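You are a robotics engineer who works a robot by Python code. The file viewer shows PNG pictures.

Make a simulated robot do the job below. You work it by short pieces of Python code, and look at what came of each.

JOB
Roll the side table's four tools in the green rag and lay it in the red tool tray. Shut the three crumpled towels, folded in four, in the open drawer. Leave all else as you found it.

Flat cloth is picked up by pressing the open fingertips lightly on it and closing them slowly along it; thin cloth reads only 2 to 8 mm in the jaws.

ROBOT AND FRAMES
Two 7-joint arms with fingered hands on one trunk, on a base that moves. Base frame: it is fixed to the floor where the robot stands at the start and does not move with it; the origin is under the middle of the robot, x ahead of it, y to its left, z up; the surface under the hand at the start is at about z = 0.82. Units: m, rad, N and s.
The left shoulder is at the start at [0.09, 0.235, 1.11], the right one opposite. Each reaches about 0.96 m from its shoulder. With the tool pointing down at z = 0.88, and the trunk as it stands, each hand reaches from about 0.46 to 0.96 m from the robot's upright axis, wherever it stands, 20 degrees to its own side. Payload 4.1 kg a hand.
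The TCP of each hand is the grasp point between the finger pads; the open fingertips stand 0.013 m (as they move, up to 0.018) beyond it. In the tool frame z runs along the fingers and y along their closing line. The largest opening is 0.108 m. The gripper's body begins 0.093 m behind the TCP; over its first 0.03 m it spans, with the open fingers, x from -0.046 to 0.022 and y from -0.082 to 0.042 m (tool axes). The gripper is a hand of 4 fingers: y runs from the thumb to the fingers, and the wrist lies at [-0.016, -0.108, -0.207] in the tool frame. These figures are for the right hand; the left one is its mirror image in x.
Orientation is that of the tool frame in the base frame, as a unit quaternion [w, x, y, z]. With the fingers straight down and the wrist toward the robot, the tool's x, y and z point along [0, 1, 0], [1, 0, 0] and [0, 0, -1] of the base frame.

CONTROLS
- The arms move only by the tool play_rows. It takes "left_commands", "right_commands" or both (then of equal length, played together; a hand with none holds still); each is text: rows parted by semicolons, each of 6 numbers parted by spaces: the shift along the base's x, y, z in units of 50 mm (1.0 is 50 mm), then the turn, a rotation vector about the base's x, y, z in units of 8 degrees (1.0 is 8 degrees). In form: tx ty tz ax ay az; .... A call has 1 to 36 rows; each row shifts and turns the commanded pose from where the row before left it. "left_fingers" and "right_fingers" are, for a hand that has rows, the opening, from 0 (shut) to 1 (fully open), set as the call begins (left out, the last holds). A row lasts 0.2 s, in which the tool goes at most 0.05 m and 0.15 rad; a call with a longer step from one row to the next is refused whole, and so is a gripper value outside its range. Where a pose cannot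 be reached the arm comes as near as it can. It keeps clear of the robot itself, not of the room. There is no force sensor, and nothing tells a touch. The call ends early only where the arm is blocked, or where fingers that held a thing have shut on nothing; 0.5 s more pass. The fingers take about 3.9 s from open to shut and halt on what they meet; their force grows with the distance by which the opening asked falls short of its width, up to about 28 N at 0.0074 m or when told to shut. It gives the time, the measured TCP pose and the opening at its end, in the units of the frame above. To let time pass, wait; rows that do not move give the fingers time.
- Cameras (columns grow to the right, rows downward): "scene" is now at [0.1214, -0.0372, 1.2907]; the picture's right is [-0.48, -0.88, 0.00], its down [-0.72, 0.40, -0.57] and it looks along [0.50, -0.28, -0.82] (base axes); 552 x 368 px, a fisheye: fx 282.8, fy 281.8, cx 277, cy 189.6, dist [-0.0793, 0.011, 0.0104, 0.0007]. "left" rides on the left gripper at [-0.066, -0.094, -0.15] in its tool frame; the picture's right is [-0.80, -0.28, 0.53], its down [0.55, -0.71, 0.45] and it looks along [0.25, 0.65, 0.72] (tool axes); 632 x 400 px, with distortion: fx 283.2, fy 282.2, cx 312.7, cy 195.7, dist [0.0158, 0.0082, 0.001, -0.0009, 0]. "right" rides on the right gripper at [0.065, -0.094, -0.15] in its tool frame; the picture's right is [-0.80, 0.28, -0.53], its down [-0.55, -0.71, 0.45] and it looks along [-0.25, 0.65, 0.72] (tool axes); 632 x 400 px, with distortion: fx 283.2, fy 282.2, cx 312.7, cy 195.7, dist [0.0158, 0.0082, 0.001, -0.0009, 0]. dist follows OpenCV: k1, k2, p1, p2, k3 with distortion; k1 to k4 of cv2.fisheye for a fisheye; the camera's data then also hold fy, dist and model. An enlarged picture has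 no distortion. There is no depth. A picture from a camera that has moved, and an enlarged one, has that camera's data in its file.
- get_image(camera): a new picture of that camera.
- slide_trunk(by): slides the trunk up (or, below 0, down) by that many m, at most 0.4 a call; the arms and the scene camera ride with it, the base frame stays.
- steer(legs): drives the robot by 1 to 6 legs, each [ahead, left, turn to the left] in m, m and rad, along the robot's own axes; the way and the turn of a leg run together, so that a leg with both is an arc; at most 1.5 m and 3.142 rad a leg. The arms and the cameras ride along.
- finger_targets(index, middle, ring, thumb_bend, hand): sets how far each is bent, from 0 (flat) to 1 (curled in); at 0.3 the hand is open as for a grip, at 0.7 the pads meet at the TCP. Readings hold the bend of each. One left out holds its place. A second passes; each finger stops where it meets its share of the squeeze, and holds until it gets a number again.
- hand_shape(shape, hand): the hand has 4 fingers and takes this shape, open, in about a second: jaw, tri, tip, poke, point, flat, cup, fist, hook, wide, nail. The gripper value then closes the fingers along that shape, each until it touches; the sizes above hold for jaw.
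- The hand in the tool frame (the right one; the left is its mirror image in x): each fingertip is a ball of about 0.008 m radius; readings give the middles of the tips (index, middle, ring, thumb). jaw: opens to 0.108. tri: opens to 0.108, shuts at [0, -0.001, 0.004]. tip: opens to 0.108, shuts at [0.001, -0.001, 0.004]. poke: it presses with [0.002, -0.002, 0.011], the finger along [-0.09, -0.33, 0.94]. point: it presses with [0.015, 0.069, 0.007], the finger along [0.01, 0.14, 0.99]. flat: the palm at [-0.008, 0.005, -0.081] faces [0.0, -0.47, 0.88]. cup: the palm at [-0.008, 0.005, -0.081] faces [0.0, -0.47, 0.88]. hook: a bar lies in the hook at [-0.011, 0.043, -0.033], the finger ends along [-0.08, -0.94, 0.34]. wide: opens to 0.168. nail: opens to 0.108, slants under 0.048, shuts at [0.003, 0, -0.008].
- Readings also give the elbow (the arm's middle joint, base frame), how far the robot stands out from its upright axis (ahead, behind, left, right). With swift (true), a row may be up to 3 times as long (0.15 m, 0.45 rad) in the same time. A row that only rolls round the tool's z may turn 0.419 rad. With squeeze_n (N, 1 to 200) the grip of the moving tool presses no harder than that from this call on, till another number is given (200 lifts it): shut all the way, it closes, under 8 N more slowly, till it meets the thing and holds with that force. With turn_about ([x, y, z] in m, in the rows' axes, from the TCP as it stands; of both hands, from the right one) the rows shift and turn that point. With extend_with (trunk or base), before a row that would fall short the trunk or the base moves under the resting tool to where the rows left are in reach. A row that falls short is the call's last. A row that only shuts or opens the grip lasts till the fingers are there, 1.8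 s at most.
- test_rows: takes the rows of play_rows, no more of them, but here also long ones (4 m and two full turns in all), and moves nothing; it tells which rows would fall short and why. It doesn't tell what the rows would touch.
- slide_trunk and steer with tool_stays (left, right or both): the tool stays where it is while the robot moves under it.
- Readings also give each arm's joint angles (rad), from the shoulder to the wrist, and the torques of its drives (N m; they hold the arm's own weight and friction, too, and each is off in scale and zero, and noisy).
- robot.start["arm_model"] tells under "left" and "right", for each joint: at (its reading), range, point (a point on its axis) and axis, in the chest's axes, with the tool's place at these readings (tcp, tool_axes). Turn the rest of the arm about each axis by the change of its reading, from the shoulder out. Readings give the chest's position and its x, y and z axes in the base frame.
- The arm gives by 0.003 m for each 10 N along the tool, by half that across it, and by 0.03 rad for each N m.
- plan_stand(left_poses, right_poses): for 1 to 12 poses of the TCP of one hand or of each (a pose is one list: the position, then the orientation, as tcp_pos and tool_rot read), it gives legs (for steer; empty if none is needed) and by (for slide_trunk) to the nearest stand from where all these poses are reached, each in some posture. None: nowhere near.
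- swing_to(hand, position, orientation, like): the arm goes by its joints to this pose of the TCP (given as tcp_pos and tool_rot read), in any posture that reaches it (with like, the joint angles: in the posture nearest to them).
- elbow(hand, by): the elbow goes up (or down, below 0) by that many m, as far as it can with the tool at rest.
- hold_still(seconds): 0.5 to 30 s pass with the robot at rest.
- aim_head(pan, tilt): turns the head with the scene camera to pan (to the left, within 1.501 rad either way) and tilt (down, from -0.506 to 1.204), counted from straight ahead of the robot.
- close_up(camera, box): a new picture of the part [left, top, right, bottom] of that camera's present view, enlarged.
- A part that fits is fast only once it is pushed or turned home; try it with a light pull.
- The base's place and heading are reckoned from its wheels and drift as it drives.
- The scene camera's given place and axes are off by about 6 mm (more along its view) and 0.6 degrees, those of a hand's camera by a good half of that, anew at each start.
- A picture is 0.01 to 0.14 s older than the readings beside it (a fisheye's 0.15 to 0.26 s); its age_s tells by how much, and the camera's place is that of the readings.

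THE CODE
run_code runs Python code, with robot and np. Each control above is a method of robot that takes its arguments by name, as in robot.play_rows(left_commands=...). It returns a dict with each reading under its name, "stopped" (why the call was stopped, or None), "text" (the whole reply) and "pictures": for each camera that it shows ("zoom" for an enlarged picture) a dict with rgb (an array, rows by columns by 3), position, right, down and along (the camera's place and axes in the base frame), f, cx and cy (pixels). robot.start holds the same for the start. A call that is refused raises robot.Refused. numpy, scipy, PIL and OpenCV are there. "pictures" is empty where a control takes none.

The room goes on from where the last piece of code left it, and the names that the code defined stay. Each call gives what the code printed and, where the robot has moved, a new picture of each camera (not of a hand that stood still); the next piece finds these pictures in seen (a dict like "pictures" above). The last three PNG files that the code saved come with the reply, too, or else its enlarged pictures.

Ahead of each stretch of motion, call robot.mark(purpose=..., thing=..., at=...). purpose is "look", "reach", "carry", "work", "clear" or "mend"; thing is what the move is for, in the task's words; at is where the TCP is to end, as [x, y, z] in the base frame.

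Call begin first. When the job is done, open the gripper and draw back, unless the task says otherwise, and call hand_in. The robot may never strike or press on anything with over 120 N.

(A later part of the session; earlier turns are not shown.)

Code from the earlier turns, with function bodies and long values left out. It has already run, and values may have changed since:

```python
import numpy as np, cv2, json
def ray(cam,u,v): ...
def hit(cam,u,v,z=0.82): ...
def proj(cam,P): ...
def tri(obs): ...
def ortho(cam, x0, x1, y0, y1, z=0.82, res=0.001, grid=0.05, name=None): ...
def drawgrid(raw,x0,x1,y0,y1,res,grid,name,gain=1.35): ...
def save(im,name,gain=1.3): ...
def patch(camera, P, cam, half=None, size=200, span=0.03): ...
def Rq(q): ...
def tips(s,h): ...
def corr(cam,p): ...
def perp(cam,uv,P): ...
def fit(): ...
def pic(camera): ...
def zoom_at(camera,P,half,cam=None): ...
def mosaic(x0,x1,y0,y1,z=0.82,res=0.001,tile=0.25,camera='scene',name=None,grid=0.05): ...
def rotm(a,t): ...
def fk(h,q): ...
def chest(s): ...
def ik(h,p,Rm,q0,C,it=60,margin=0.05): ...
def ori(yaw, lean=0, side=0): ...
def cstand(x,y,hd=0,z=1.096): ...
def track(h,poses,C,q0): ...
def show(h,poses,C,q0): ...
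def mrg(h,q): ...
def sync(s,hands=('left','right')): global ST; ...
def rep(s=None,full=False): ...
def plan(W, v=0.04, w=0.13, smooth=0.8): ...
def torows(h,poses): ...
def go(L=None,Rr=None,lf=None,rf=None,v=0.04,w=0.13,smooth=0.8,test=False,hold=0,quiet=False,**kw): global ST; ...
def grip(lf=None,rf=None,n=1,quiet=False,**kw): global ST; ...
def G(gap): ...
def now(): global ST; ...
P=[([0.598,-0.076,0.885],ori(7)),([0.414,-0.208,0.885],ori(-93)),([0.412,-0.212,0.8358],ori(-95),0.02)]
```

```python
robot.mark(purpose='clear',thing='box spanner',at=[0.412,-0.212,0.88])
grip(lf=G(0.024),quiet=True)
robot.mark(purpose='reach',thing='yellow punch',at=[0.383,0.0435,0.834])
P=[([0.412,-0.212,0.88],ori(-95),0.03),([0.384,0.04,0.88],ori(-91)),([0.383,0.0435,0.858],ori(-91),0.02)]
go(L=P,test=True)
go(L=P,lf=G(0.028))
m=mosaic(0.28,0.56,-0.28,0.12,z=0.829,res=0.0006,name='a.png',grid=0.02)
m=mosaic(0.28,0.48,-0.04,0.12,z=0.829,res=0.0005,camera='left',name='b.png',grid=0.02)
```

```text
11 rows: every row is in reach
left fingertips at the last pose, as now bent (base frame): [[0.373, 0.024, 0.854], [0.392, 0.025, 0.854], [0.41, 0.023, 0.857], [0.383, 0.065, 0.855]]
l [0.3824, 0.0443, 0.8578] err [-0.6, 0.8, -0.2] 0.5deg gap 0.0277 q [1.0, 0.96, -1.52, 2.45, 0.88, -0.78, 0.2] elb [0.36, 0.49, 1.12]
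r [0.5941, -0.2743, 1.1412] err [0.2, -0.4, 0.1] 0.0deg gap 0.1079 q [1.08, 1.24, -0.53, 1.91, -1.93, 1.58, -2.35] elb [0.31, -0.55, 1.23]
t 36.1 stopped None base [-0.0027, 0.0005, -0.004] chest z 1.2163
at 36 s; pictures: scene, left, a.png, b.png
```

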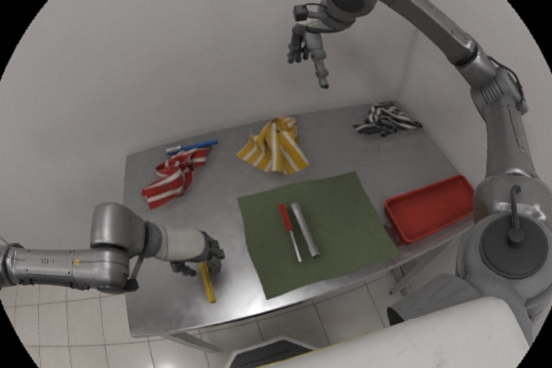

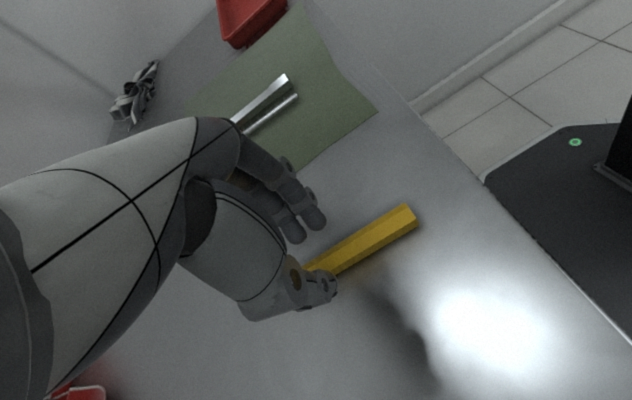

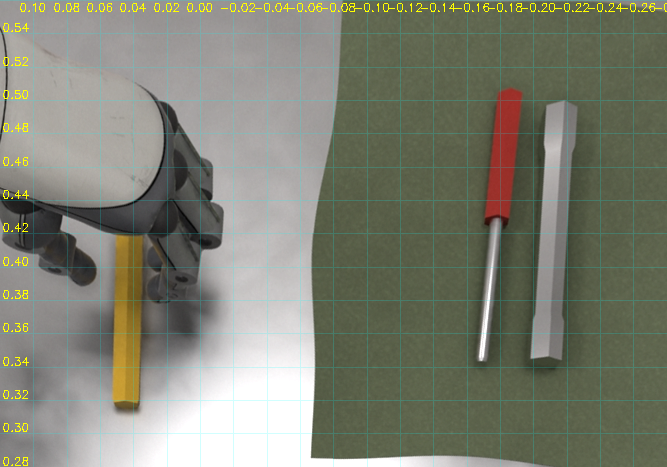

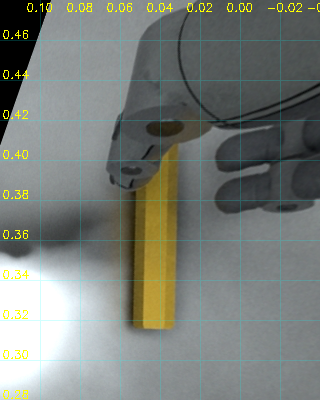

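```python
go(L=[([0.383,0.043,0.8338],ori(-91),0.02)],quiet=True,smooth=0.5)
grip(lf=0,squeeze_n=12)
save([zoom_at('scene',[0.38,0.04,0.84],46),zoom_at('left',[0.36,0.04,0.83],90)],'a.png')
```

```text
l [0.3822, 0.0442, 0.834] err [-0.8, 1.2, 0.2] 0.6deg gap 0.0133 q [0.96, 0.94, -1.54, 2.41, 0.83, -0.76, 0.18] elb [0.36, 0.49, 1.11]
   tips [[-0.0086, 0.0149, 0.0041], [0.0086, 0.0142, 0.004], [0.0275, 0.0121, -0.0004], [-0.0001, -0.0148, 0.0029]] bend [0.65, 0.65, 0.67, 0.65] tq [17.39, 5.82, 5.85, 7.12, -0.8, 0.66, 0.06]
r [0.5939, -0.2742, 1.1414] err [0.0, -0.3, 0.3] 0.0deg gap 0.1079 q [1.08, 1.24, -0.53, 1.91, -1.93, 1.58, -2.35] elb [0.31, -0.55, 1.23]
   tips [[0.0088, 0.0615, 0.0046], [-0.0097, 0.0618, 0.0034], [-0.028, 0.0619, -0.0003], [-0.0072, -0.0613, 0.0018]] bend [0.3, 0.3, 0.3, 0.3] tq [16.99, 11.17, 8.39, -0.83, 0.16, -0.68, 0.1]
t 38.6 stopped None base [-0.0027, 0.0005, -0.004] chest z 1.2163
at 39 s; pictures: scene, left, a.png
```

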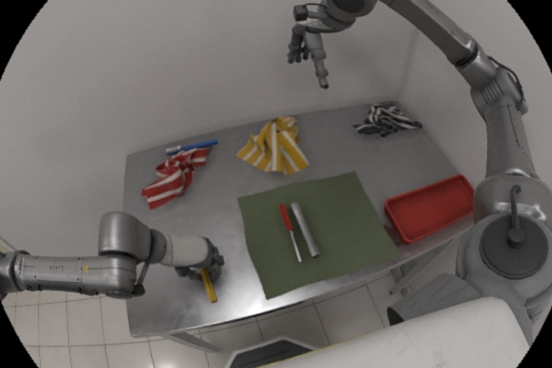

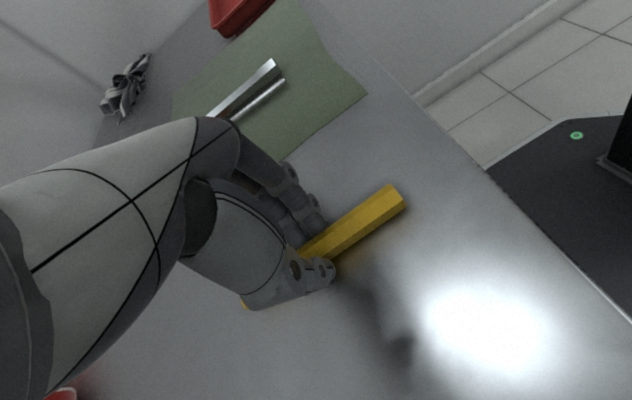

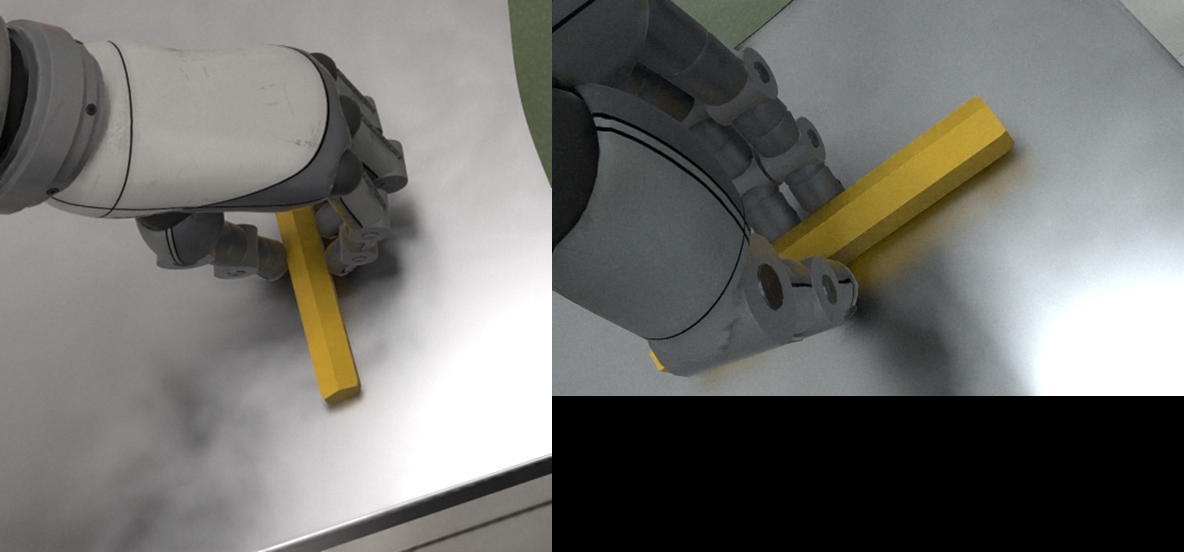

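```python
robot.mark(purpose='carry',thing='yellow punch',at=[0.412,-0.193,0.849])
P=[([0.385,0.04,0.88],ori(-92)),([0.411,-0.188,0.88],ori(-96,18)),([0.412,-0.1925,0.8495],ori(-96.5,20),0.02)]
go(L=P)
save([zoom_at('scene',[0.42,-0.2,0.84],50),zoom_at('left',[0.40,-0.2,0.83],120)],'a.png')
```

```text
l [0.4106, -0.1919, 0.8488] err [-1.4, 0.6, -0.7] 0.1deg gap 0.0137 q [1.0, 0.44, -1.46, 2.0, 0.88, -0.52, 0.14] elb [0.41, 0.32, 1.04]
r [0.5938, -0.2748, 1.1413] err [-0.1, -0.9, 0.2] 0.0deg gap 0.1079 q [1.08, 1.24, -0.53, 1.91, -1.92, 1.58, -2.35] elb [0.31, -0.55, 1.23]
t 41.3 stopped None base [-0.0027, 0.0005, -0.004] chest z 1.2154
at 41 s; pictures: scene, left, a.png
```

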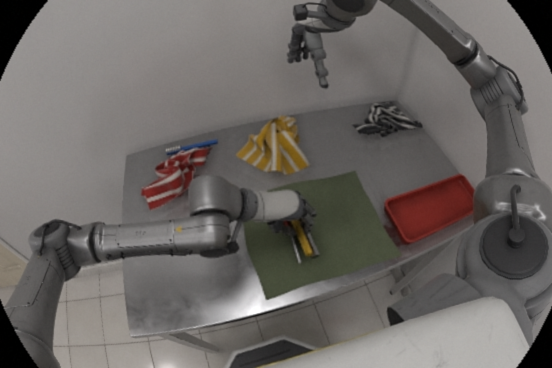

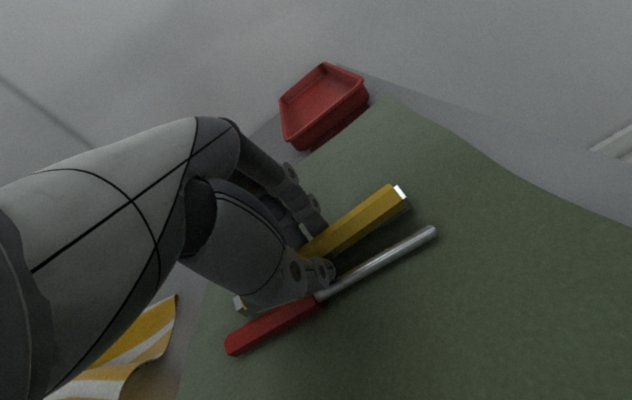

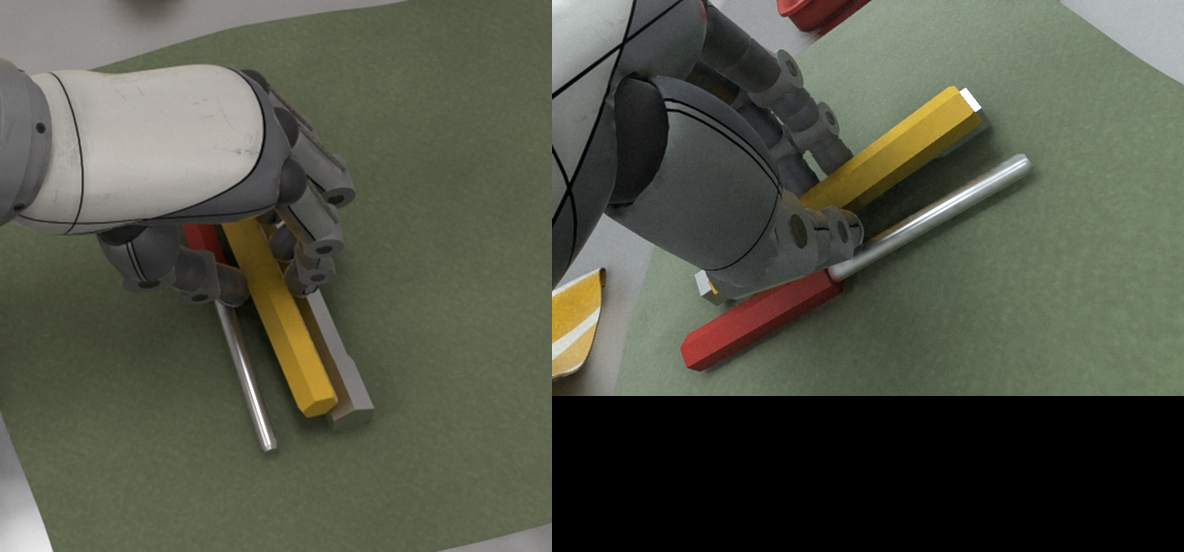

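```python
robot.mark(purpose='clear',thing='yellow punch',at=[0.43,-0.185,0.92])
grip(lf=G(0.022),quiet=True)
go(L=[([0.412,-0.188,0.875],ori(-96,15),0.03),([0.45,-0.17,0.92],ori(-85,5))],quiet=True)
robot.mark(purpose='reach',thing='brush',at=[0.804,-0.045,0.825])
ST=robot.hand_shape(shape='nail',hand='left');rep(full=True)
P=[([0.72,-0.06,0.925],ori(-15)),([0.78,-0.045,0.90],ori(-4.5),0.03)]
go(L=P,lf=G(0.024));rep(full=True)
m=mosaic(0.30,0.54,-0.28,-0.04,z=0.829,res=0.0005,name='a.png',grid=0.02)
save([zoom_at('scene',[0.78,-0.04,0.92],46),zoom_at('left',[0.80,-0.04,0.85],100),zoom_at('right',[0.79,-0.04,0.9],90)],'b.png')
```

```text
l [0.4493, -0.1701, 0.92] err [-0.7, -0.1, 0.0] 0.2deg gap 0.1018 q [1.19, 0.45, -1.37, 2.08, 0.91, -0.9, 0.46] elb [0.45, 0.3, 1.11]
   tips [[-0.0006, 0.0596, 0.0027], [0.0099, -0.005, -0.0468], [0.0282, -0.0073, -0.0554], [0.0072, -0.0602, 0.0026]] bend [0.31, 0.91, 0.93, 0.3] tq [22.13, 2.77, 8.33, 5.13, -0.96, 0.75, 0.01]
r [0.5939, -0.2747, 1.1413] err [0.0, -0.8, 0.2] 0.0deg gap 0.1079 q [1.08, 1.24, -0.53, 1.91, -1.92, 1.58, -2.35] elb [0.31, -0.55, 1.23]
   tips [[0.0088, 0.0615, 0.0046], [-0.0097, 0.0618, 0.0034], [-0.028, 0.0619, -0.0003], [-0.0072, -0.0613, 0.0018]] bend [0.3, 0.3, 0.3, 0.3] tq [17.12, 11.14, 8.89, -0.9, 0.13, -0.68, 0.07]
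t 45.0 stopped None base [-0.0027, 0.0005, -0.004] chest z 1.2154
l [0.7788, -0.0448, 0.8999] err [-1.2, 0.2, -0.1] 0.3deg gap 0.0239 q [1.21, 0.3, -1.19, 1.25, 0.63, -1.23, 1.18] elb [0.45, 0.25, 1.1]
r [0.5937, -0.2746, 1.1415] err [-0.2, -0.7, 0.4] 0.0deg gap 0.1079 q [1.08, 1.24, -0.53, 1.91, -1.92, 1.58, -2.35] elb [0.31, -0.55, 1.23]
t 48.3 stopped None base [-0.0027, 0.0005, -0.004] chest z 1.2158
l [0.7788, -0.0448, 0.8999] err [-1.2, 0.2, -0.1] 0.3deg gap 0.0239 q [1.21, 0.3, -1.19, 1.25, 0.63, -1.23, 1.18] elb [0.45, 0.25, 1.1]
   tips [[-0.0025, 0.0202, -0.0077], [0.0089, -0.0039, -0.0502], [0.0268, -0.0073, -0.0593], [0.0, -0.02, -0.009]] bend [0.7, 0.93, 0.95, 0.3] tq [28.05, 4.07, 7.1, 4.87, -1.33, 0.28, 0.02]
r [0.5937, -0.2746, 1.1415] err [-0.2, -0.7, 0.4] 0.0deg gap 0.1079 q [1.08, 1.24, -0.53, 1.91, -1.92, 1.58, -2.35] elb [0.31, -0.55, 1.23]
   tips [[0.0088, 0.0615, 0.0046], [-0.0097, 0.0618, 0.0034], [-0.028, 0.0619, -0.0003], [-0.0072, -0.0613, 0.0018]] bend [0.3, 0.3, 0.3, 0.3] tq [16.89, 11.37, 9.01, -1.03, 0.21, -0.76, 0.05]
t 48.3 stopped None base [-0.0027, 0.0005, -0.004] chest z 1.2158
at 48 s; pictures: scene, left, a.png, b.png
```

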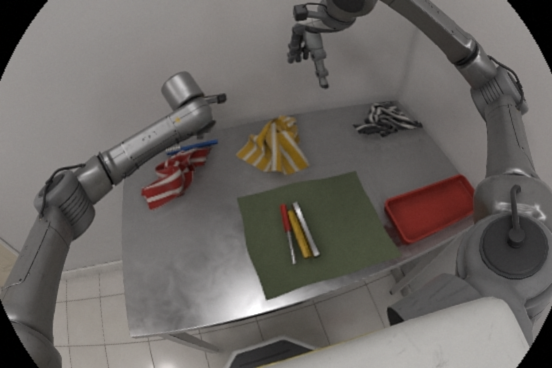

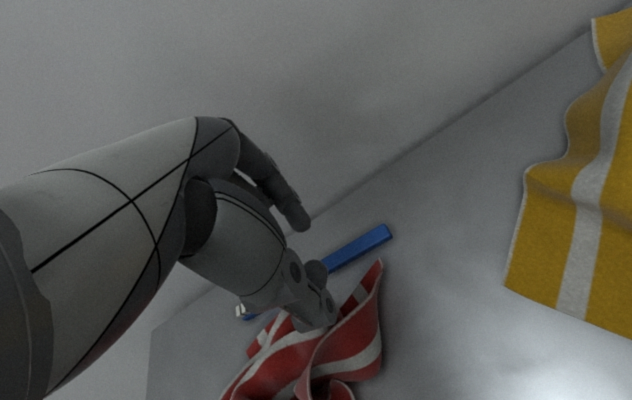

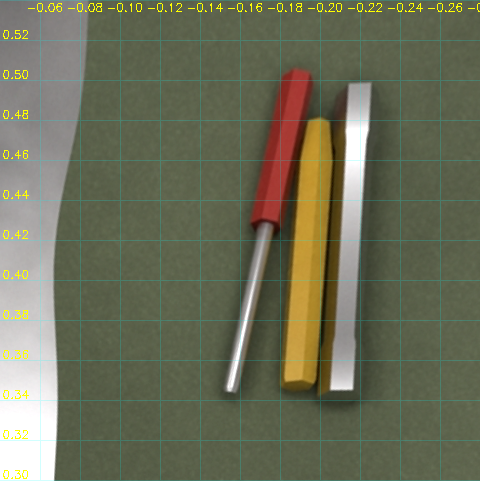

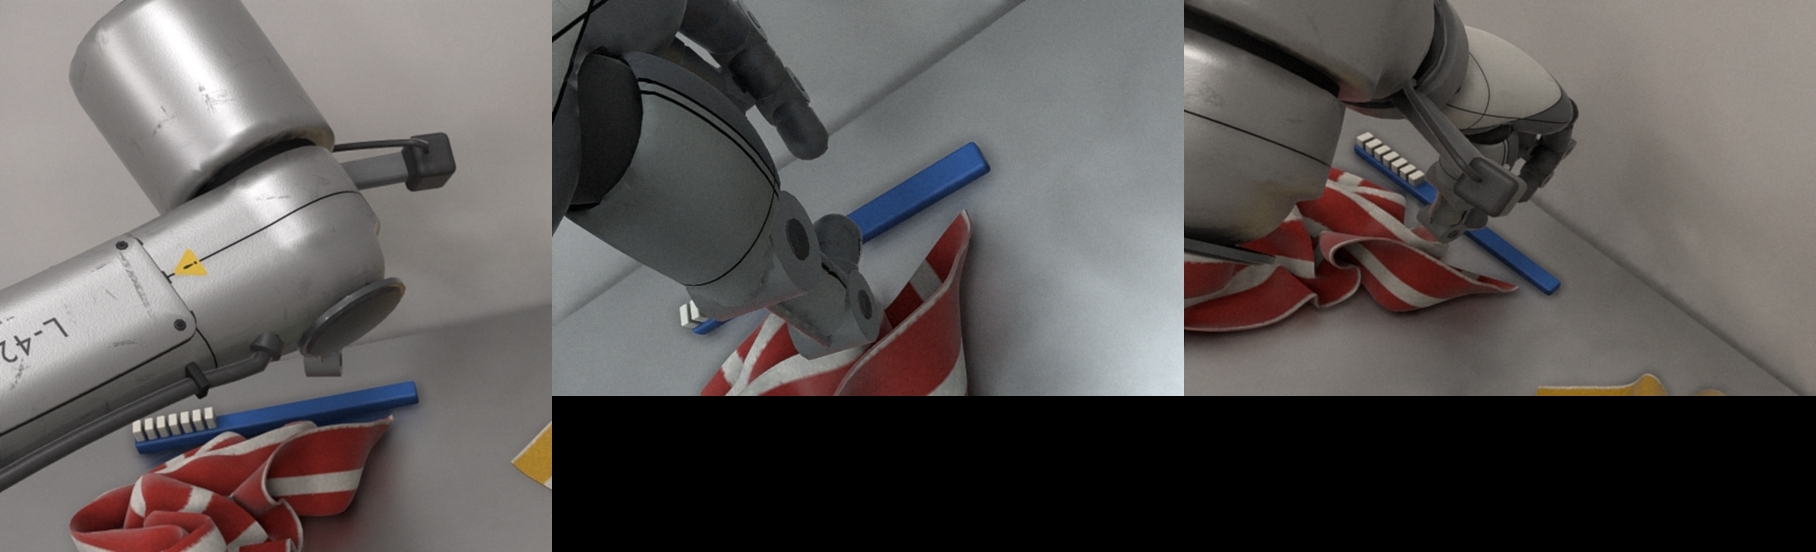

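```python
zs,zl,zr=zoom_at('scene',[0.78,-0.04,0.92],46),zoom_at('left',[0.80,-0.04,0.85],100),zoom_at('right',[0.79,-0.04,0.9],90)
print(tri([(zs,415,381),(zl,421,143),(zr,376,281)]))
print([np.round(hit(zl,*uv,0.828),4) for uv in ((421,143),(430,163),(296,214),(308,232))])
def hitplane(cam,u,v,n,p0):
    o,d=ray(cam,u,v);n=np.array(n,float);return o+d*((np.array(p0)-o)@n)/(d@n)
pL=np.array(ST['left_tcp_pos']);RL=Rq(ST['left_tool_rot'])
for uv in ((394,112),(388,135),(366,170),(380,85)):
    print(np.round(RL.inv().apply(hitplane(zr,*uv,RL.apply([1,0,0]),pL-RL.apply([0.005,0,0]))-pL),3))
print([np.round(hit(zl,*uv,0.82),3) for uv in ((280,136),(470,0),(0,316))])
print(tri([(zl,313,303),(zr,272,229)]))
# wall corner and table edge from two heights
print(np.round(hit(zs,552,303,0.82),3),np.round(hit(zr,632,396,0.82),3),np.round(hit(zr,350,200,0.82),3))
```

```text
(array([ 0.80440656, -0.08824736,  0.83232629]), [0.0009, 0.0007, 0.0014])
[array([ 0.8061, -0.0879,  0.828 ]), array([ 0.7957, -0.0861,  0.828 ]), array([ 0.814 , -0.0205,  0.828 ]), array([ 0.8026, -0.0222,  0.828 ])]
[-0.005  0.062 -0.064]
[-0.005  0.062 -0.043]
[-0.005  0.045 -0.018]
[-0.005  0.04  -0.097]
[array([ 0.864, -0.028,  0.82 ]), array([ 0.86 , -0.147,  0.82 ]), array([0.886, 0.198, 0.82 ])]
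(array([ 0.72535989, -0.05773609,  0.94160033]), [0.0005, 0.0005])
[ 0.86  -0.194  0.82 ] [ 0.859 -0.32   0.82 ] [ 0.87  -0.024  0.82 ]
at 48 s; pictures: 167_zoom.png, 169_zoom.png, 171_zoom.png
```

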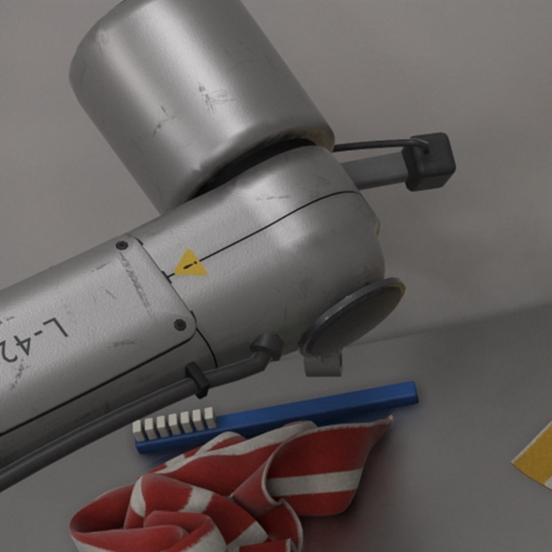

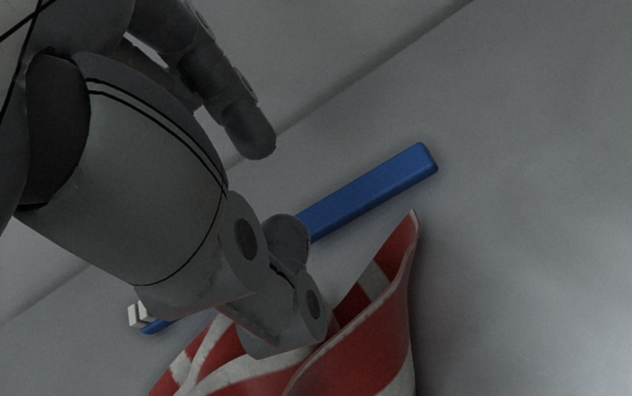

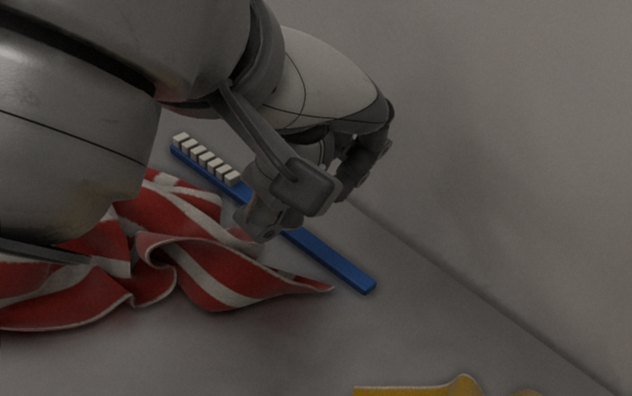

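```python
go(L=[([0.803,-0.042,0.86],ori(-4.5,5),0.025),([0.806,-0.042,0.835],ori(-4.5,5),0.015),([0.806,-0.042,0.8215],ori(-4.5,5),0.008)],lf=G(0.021));rep(full=True)
save([zoom_at('left',[0.80,-0.04,0.83],80),zoom_at('right',[0.80,-0.04,0.85],60)],'b.png',1.7)
```

```text
l [0.8051, -0.0418, 0.8216] err [-0.9, 0.2, 0.1] 0.4deg gap 0.0213 q [1.13, 0.22, -1.27, 1.03, 0.47, -0.99, 1.23] elb [0.44, 0.22, 1.06]
r [0.5938, -0.2747, 1.1414] err [-0.1, -0.8, 0.3] 0.0deg gap 0.1079 q [1.08, 1.24, -0.53, 1.91, -1.93, 1.58, -2.35] elb [0.31, -0.55, 1.23]
t 50.1 stopped None base [-0.0027, 0.0005, -0.004] chest z 1.2166
l [0.8051, -0.0418, 0.8216] err [-0.9, 0.2, 0.1] 0.4deg gap 0.0213 q [1.13, 0.22, -1.27, 1.03, 0.47, -0.99, 1.23] elb [0.44, 0.22, 1.06]
   tips [[-0.0016, 0.0194, -0.0074], [0.0089, -0.0039, -0.0502], [0.0268, -0.0073, -0.0593], [0.0002, -0.0191, -0.0092]] bend [0.7, 0.93, 0.95, 0.3] tq [27.2, 4.15, 5.71, 4.54, -1.13, 0.24, -0.03]
r [0.5938, -0.2747, 1.1414] err [-0.1, -0.8, 0.3] 0.0deg gap 0.1079 q [1.08, 1.24, -0.53, 1.91, -1.93, 1.58, -2.35] elb [0.31, -0.55, 1.23]
   tips [[0.0088, 0.0615, 0.0046], [-0.0097, 0.0618, 0.0034], [-0.028, 0.0619, -0.0003], [-0.0072, -0.0613, 0.0018]] bend [0.3, 0.3, 0.3, 0.3] tq [17.26, 10.45, 8.98, -0.79, 0.19, -0.72, 0.03]
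t 50.1 stopped None base [-0.0027, 0.0005, -0.004] chest z 1.2166
at 50 s; pictures: scene, left, b.png
```

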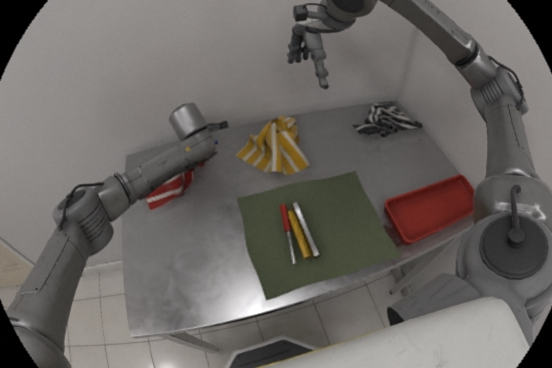

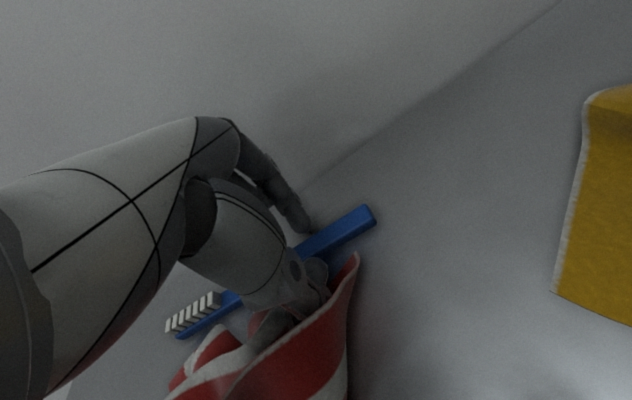

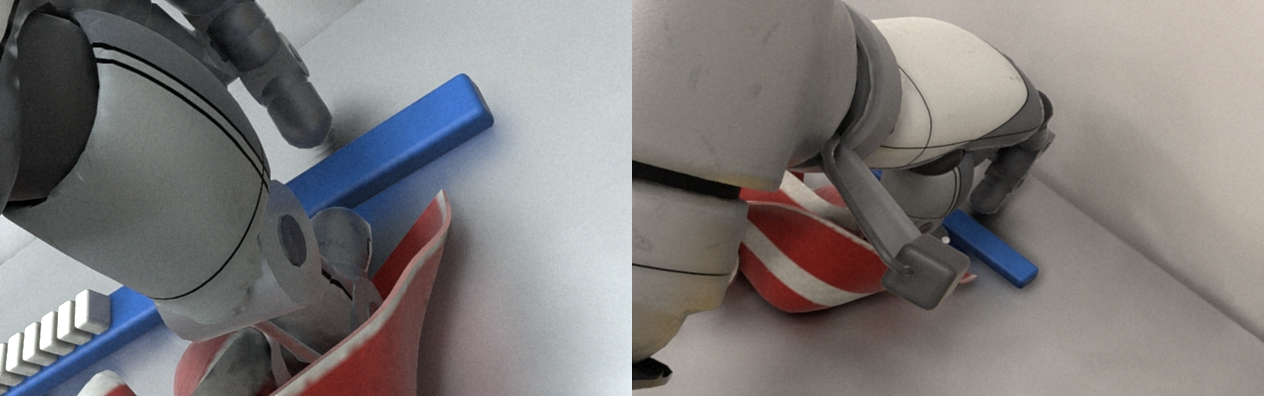

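```python
go(L=[([0.806,-0.042,0.8202],ori(-4.5,5),0.008)],smooth=0,quiet=True);rep(full=True)
grip(lf=0,squeeze_n=7)
robot.mark(purpose='carry',thing='brush',at=[0.375,-0.19,0.845])
go(L=[([0.805,-0.042,0.845],ori(-4.5,5),0.008)],smooth=0.3)
save([zoom_at('left',[0.80,-0.02,0.84],130),zoom_at('right',[0.80,-0.02,0.85],70)],'b.png',1.7)
```

```text
l [0.8052, -0.0421, 0.821] err [-0.8, -0.1, 0.8] 0.4deg gap 0.0217 q [1.13, 0.22, -1.27, 1.02, 0.47, -0.99, 1.22] elb [0.44, 0.22, 1.06]
   tips [[-0.0016, 0.0194, -0.0074], [0.0089, -0.0039, -0.0502], [0.0268, -0.0073, -0.0593], [-0.0009, -0.0193, -0.0087]] bend [0.7, 0.93, 0.95, 0.3] tq [26.4, 3.35, 5.04, 4.08, -0.81, 0.14, -0.07]
r [0.5935, -0.2747, 1.1414] err [-0.4, -0.8, 0.3] 0.0deg gap 0.1079 q [1.08, 1.24, -0.53, 1.91, -1.93, 1.58, -2.35] elb [0.31, -0.55, 1.23]
   tips [[0.0088, 0.0615, 0.0046], [-0.0097, 0.0618, 0.0034], [-0.028, 0.0619, -0.0003], [-0.0072, -0.0613, 0.0018]] bend [0.3, 0.3, 0.3, 0.3] tq [16.94, 10.5, 8.99, -0.47, 0.21, -0.64, 0.07]
t 50.9 stopped None base [-0.0027, 0.0005, -0.004] chest z 1.2167
l [0.8054, -0.0418, 0.8204] err [-0.6, 0.2, 0.2] 0.4deg gap 0.011 q [1.13, 0.22, -1.27, 1.02, 0.47, -0.99, 1.23] elb [0.44, 0.22, 1.06]
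   tips [[-0.003, 0.0121, -0.0085], [0.0089, -0.0041, -0.0563], [0.0271, -0.0071, -0.0638], [-0.001, -0.0139, -0.0087]] bend [0.72, 0.96, 0.98, 0.3] tq [27.09, 2.92, 5.25, 4.39, -0.83, 0.2, -0.03]
r [0.5937, -0.2747, 1.1414] err [-0.2, -0.8, 0.3] 0.0deg gap 0.1079 q [1.08, 1.24, -0.53, 1.91, -1.93, 1.58, -2.35] elb [0.31, -0.55, 1.23]
   tips [[0.0088, 0.0615, 0.0046], [-0.0097, 0.0618, 0.0034], [-0.028, 0.0619, -0.0003], [-0.0072, -0.0613, 0.0018]] bend [0.3, 0.3, 0.3, 0.3] tq [17.45, 11.06, 8.77, -0.85, 0.15, -0.72, 0.11]
t 52.2 stopped None base [-0.0027, 0.0005, -0.004] chest z 1.2166
l [0.8045, -0.0422, 0.8446] err [-0.5, -0.2, -0.4] 0.4deg gap 0.0099 q [1.14, 0.24, -1.25, 1.09, 0.49, -1.04, 1.22] elb [0.44, 0.23, 1.07]
r [0.5939, -0.2747, 1.1413] err [0.0, -0.8, 0.2] 0.0deg gap 0.1079 q [1.08, 1.24, -0.53, 1.91, -1.93, 1.58, -2.35] elb [0.31, -0.55, 1.23]
t 53.4 stopped None base [-0.0027, 0.0005, -0.004] chest z 1.2166
at 53 s; pictures: scene, left, b.png
```

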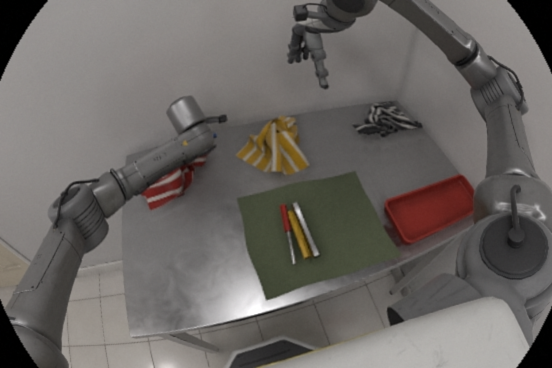

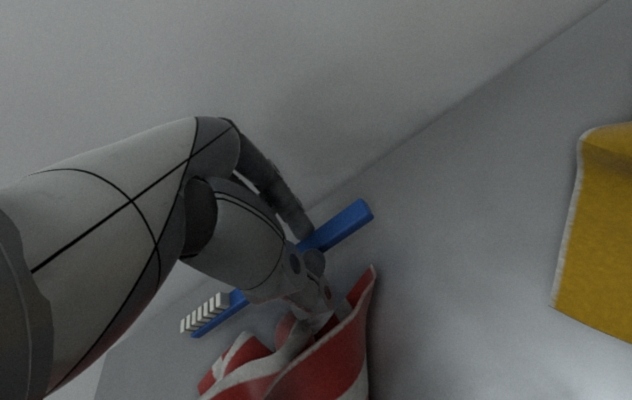

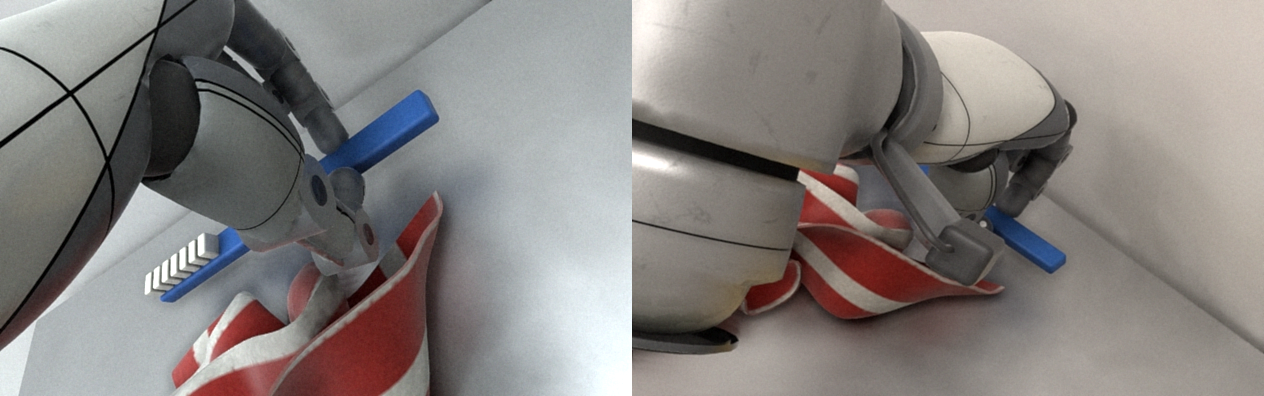

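```python
zl=zoom_at('left',[0.80,-0.02,0.84],130);zr=zoom_at('right',[0.80,-0.02,0.85],70)
a,e=tri([(zl,418,90),(zr,1066-632,258)]);print(a,e)
for z in (0.82,0.825,0.83,0.835,0.84):
    b=hit(zl,166,302,z);print(z,np.round(b,3),np.linalg.norm(b-a))
```

```text
[ 0.80813423 -0.08835272  0.85448218] [0.0004, 0.0004]
0.82 [0.825 0.1   0.82 ] 0.19173327669136667
0.825 [0.821 0.094 0.825] 0.18466965698759744
0.83 [0.817 0.088 0.83 ] 0.17775911363849356
0.835 [0.813 0.081 0.835] 0.17102020406865992
0.84 [0.809 0.075 0.84 ] 0.1644740264186006
at 53 s; pictures: 187_zoom.png, 189_zoom.png
```

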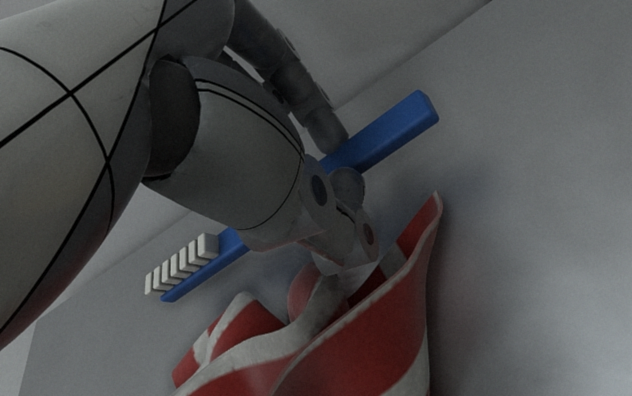

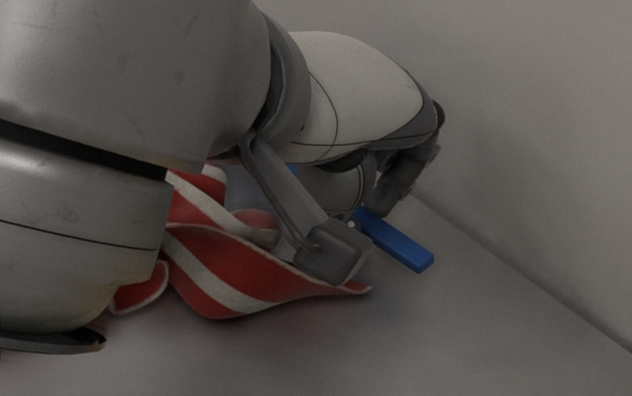

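```python
P=[([0.79,-0.045,0.93],ori(-5,3),0.025),([0.60,-0.13,0.945],ori(-45)),([0.381,-0.193,0.92],ori(-95)),([0.381,-0.194,0.895],ori(-95),0.02)]
go(L=P,lf=0,squeeze_n=9,w=0.11,v=0.035)
zs=zoom_at('scene',[0.42,-0.2,0.87],60);zl=zoom_at('left',[0.42,-0.2,0.87],170)
save([zs,zl],'a.png')
```

```text
l [0.38, -0.1944, 0.8956] err [-1.0, -0.4, 0.6] 0.5deg gap 0.0095 q [1.2, 0.32, -1.43, 2.09, 0.94, -0.98, 0.39] elb [0.45, 0.25, 1.1]
r [0.5938, -0.2747, 1.1413] err [-0.1, -0.8, 0.2] 0.0deg gap 0.1079 q [1.08, 1.24, -0.53, 1.91, -1.93, 1.58, -2.35] elb [0.31, -0.55, 1.23]
t 58.1 stopped None base [-0.0027, 0.0005, -0.004] chest z 1.2157
at 58 s; pictures: scene, left, a.png
```

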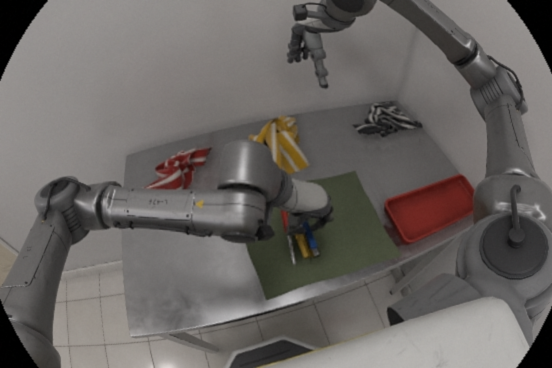

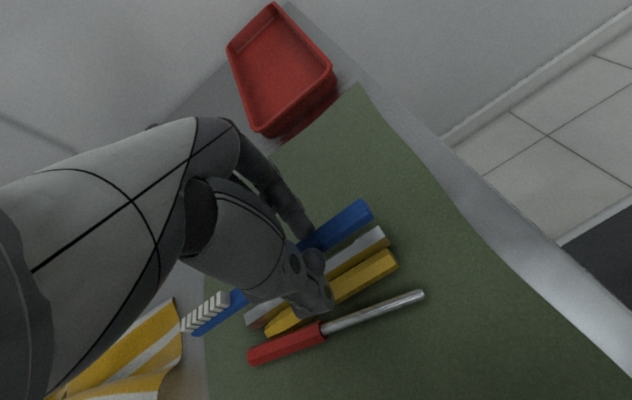

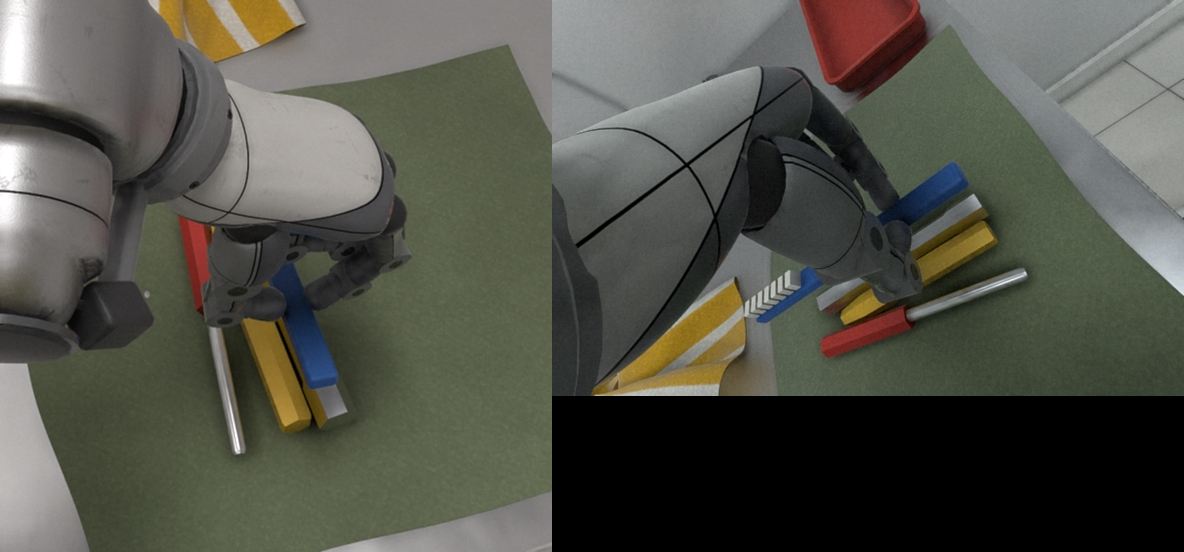

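```python
go(L=[([0.382,-0.1925,0.8445],ori(-95.5),0.015)],quiet=True)
robot.mark(purpose='clear',thing='brush',at=[0.43,-0.12,0.92])
grip(lf=G(0.024),quiet=True)
go(L=[([0.382,-0.19,0.88],ori(-95),0.025),([0.47,-0.10,0.92],ori(-94,10))])
m=mosaic(0.24,0.60,-0.46,-0.02,z=0.822,res=0.0006,name='a.png',grid=0.02)
save([zoom_at('scene',[0.42,-0.2,0.83],50),zoom_at('left',[0.42,-0.2,0.83],100)],'b.png')
```

```text
l [0.4692, -0.1002, 0.9208] err [-0.8, -0.2, 0.8] 0.5deg gap 0.0251 q [1.16, 0.67, -1.34, 2.13, 1.2, -0.71, 0.05] elb [0.43, 0.38, 1.13]
r [0.5939, -0.275, 1.1412] err [0.0, -1.1, 0.1] 0.0deg gap 0.1079 q [1.08, 1.25, -0.53, 1.91, -1.92, 1.58, -2.35] elb [0.31, -0.55, 1.23]
t 63.2 stopped None base [-0.0027, 0.0005, -0.004] chest z 1.2157
at 63 s; pictures: scene, left, a.png, b.png
```

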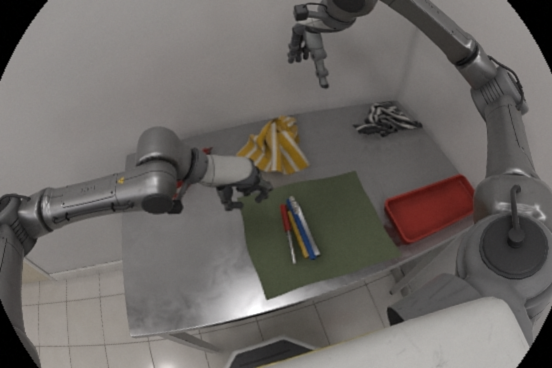

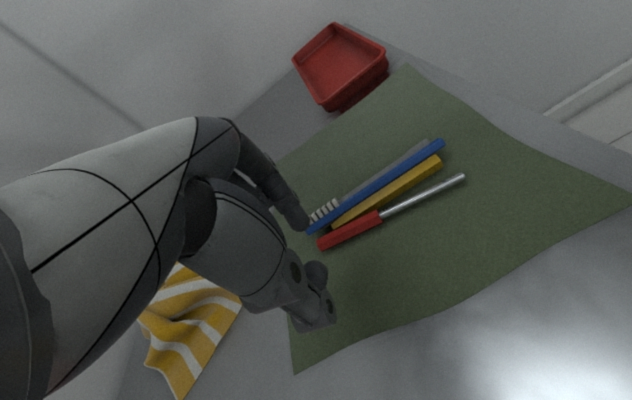

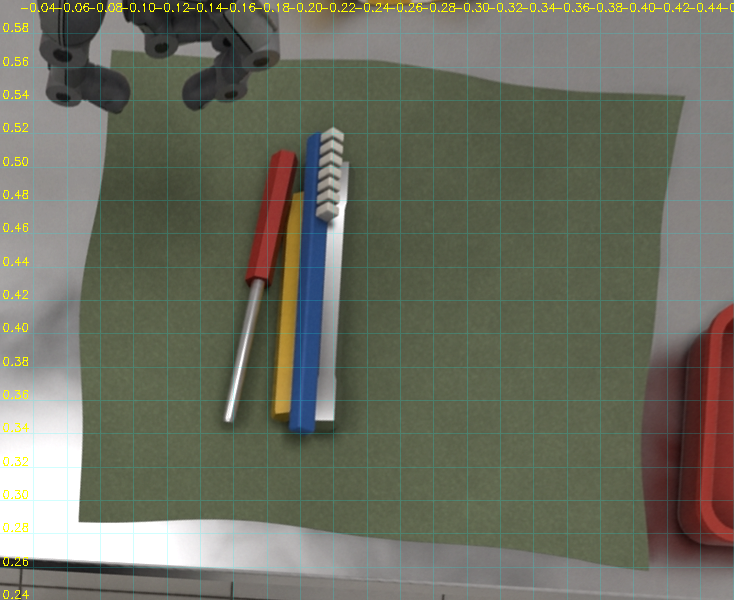

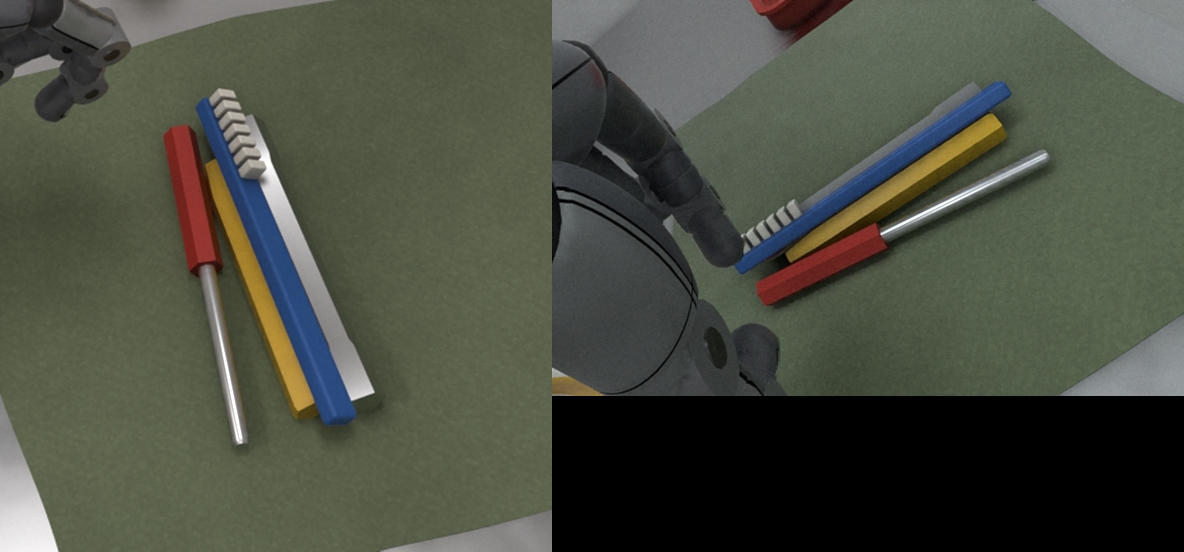

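```python
yl,yr=-94,80
PL=[([0.505,-0.11,0.90],ori(yl)),([0.512,-0.111,0.8315],ori(yl)),([0.511,-0.123,0.8315],ori(yl)),([0.508,-0.17,0.882],ori(yl,-15)),([0.504,-0.232,0.866],ori(yl,-45))]
PR=[([0.345,-0.10,0.92],ori(yr)),([0.342,-0.098,0.8315],ori(yr)),([0.341,-0.11,0.8315],ori(yr)),([0.338,-0.16,0.88],ori(yr,10)),([0.334,-0.222,0.862],ori(yr,30))]
go(L=PL,Rr=PR,test=True,smooth=0)
C=chest(ST)
show('right',PR,C,ST['right_joint angles']);show('left',PL,C,ST['left_joint angles'])
```

```text
20 rows: left hand would fall short: row 20 (row 20: the arm would meet the robot's body; short by 0.007 m and 0.052 rad; no clear posture reaches the last pose from here; it does with the base 0.1 m ahead and 0.0 to the left; it does with the tool turned by [-0.017, -0.192, -0.192] rad about the base axes; with extend_with the robot looks for a place from which the rows are in reach)
left fingertips at the last pose, as now bent (base frame): [[0.5, -0.252, 0.858], [0.509, -0.266, 0.905], [0.527, -0.271, 0.914], [0.503, -0.224, 0.888]]
right fingertips at the last pose, as now bent (base frame): [[0.333, -0.167, 0.89], [0.352, -0.169, 0.891], [0.369, -0.174, 0.894], [0.33, -0.274, 0.831]]
r [ 0.34 -0.1   0.92] err 0.000 [ 1.44  1.17 -1.73  2.37 -1.95  0.52 -2.91] elb [ 0.36 -0.51  1.28]
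r [ 0.34 -0.1   0.83] err 0.000 [ 1.3   1.04 -1.8   2.28 -2.27  0.48 -2.74] elb [ 0.38 -0.49  1.22]
r [ 0.34 -0.11  0.83] err 0.000 [ 1.33  1.06 -1.85  2.28 -2.29  0.44 -2.72] elb [ 0.38 -0.49  1.23]
r [ 0.34 -0.16  0.88] err 0.000 [ 1.57  1.29 -2.18  2.32 -2.29  0.03 -2.81] elb [ 0.32 -0.53  1.31]
r [ 0.33 -0.22  0.86] err 0.000 [ 1.35  1.45 -2.21  2.12 -2.58 -0.56 -2.77] elb [ 0.26 -0.58  1.28]
l [ 0.5  -0.11  0.9 ] err 0.000 [ 1.28  0.56 -1.4   1.94  1.32 -0.81 -0.01] elb [0.45 0.33 1.15]
l [ 0.51 -0.11  0.83] err 0.000 [ 1.19  0.5  -1.46  1.83  1.26 -0.75 -0.08] elb [0.45 0.32 1.11]
l [ 0.51 -0.12  0.83] err 0.000 [ 1.19  0.47 -1.46  1.81  1.25 -0.75 -0.07] elb [0.45 0.31 1.11]
l [ 0.51 -0.17  0.88] err 0.000 [ 1.41  0.28 -1.46  1.69  1.37 -1.02  0.05] elb [0.47 0.21 1.17]
l [ 0.5  -0.23  0.87] err 0.000 [ 1.61 -0.26 -1.56  0.95  1.61 -1.42 -0.13] elb [0.4  0.01 1.18]
at 63 s; pictures: scene
```

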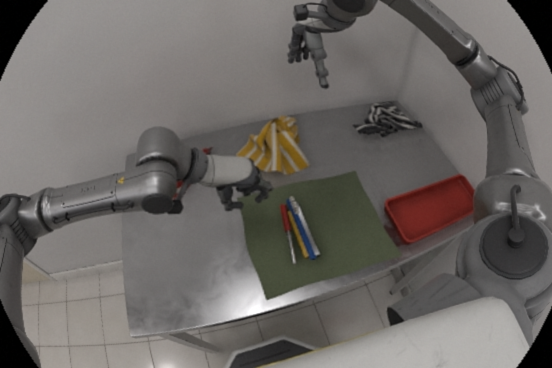

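```python
robot.mark(purpose='reach',thing='left edge of the green rag',at=[0.512,-0.111,0.832])
ST=robot.hand_shape(shape='jaw',hand='left')
sync(ST,['right'])
PL=[([0.52,-0.105,0.91],ori(yl,4)),([0.515,-0.11,0.89],ori(yl)),([0.512,-0.111,0.85],ori(yl),0.02)]
PR=[([0.42,-0.27,1.04],ori(45)),([0.342,-0.11,0.91],ori(yr)),([0.342,-0.098,0.85],ori(yr),0.02)]
go(L=PL,Rr=PR,test=True)
go(L=PL,Rr=PR,lf=G(0.026),rf=G(0.026));rep(full=True)
```

```text
17 rows: right hand would fall short: row 7, 8 (row 7: joint 7 at its end (1 is at the shoulder); short by 0.011 m and 0.052 rad; another posture of the arm reaches the last pose; with extend_with the robot looks for a place from which the rows are in reach)
left fingertips at the last pose, as now bent (base frame): [[0.499, -0.171, 0.847], [0.517, -0.166, 0.847], [0.535, -0.171, 0.85], [0.523, -0.052, 0.848]]
right fingertips at the last pose, as now bent (base frame): [[0.343, -0.035, 0.847], [0.361, -0.037, 0.847], [0.379, -0.041, 0.851], [0.337, -0.158, 0.849]]
l [0.517, -0.1047, 0.9106] err [5.0, 6.3, 60.6] 4.5deg gap 0.027 q [1.27, 0.61, -1.38, 1.96, 1.37, -0.74, -0.08] elb [0.45, 0.35, 1.16]
r [0.4351, -0.2692, 1.0497] err [93.1, -171.2, 199.7] 39.9deg gap 0.0258 q [0.4, 1.5, -0.2, 2.26, -1.58, 1.09, -3.0] elb [0.16, -0.61, 1.21]
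t 66.8 stopped None base [-0.0027, 0.0005, -0.004] chest z 1.2161
l [0.517, -0.1047, 0.9106] err [5.0, 6.3, 60.6] 4.5deg gap 0.027 q [1.27, 0.61, -1.38, 1.96, 1.37, -0.74, -0.08] elb [0.45, 0.35, 1.16]
   tips [[-0.0104, 0.0202, 0.0038], [0.0096, 0.0206, 0.0032], [0.0274, 0.0209, 0.0002], [0.0013, -0.021, 0.0032]] bend [0.61, 0.6, 0.61, 0.6] tq [24.36, 4.99, 8.7, 4.38, -0.75, 0.8, 0.07]
r [0.4351, -0.2692, 1.0497] err [93.1, -171.2, 199.7] 39.9deg gap 0.0258 q [0.4, 1.5, -0.2, 2.26, -1.58, 1.09, -3.0] elb [0.16, -0.61, 1.21]
   tips [[0.0093, 0.0208, 0.0035], [-0.0111, 0.0212, 0.0043], [-0.0271, 0.0216, 0.0002], [-0.0014, -0.0211, 0.0026]] bend [0.61, 0.6, 0.6, 0.61] tq [9.47, 15.77, 8.44, -0.29, 0.93, -0.92, 0.05]
t 66.8 stopped None base [-0.0027, 0.0005, -0.004] chest z 1.2161
at 67 s; pictures: scene, right, left
```

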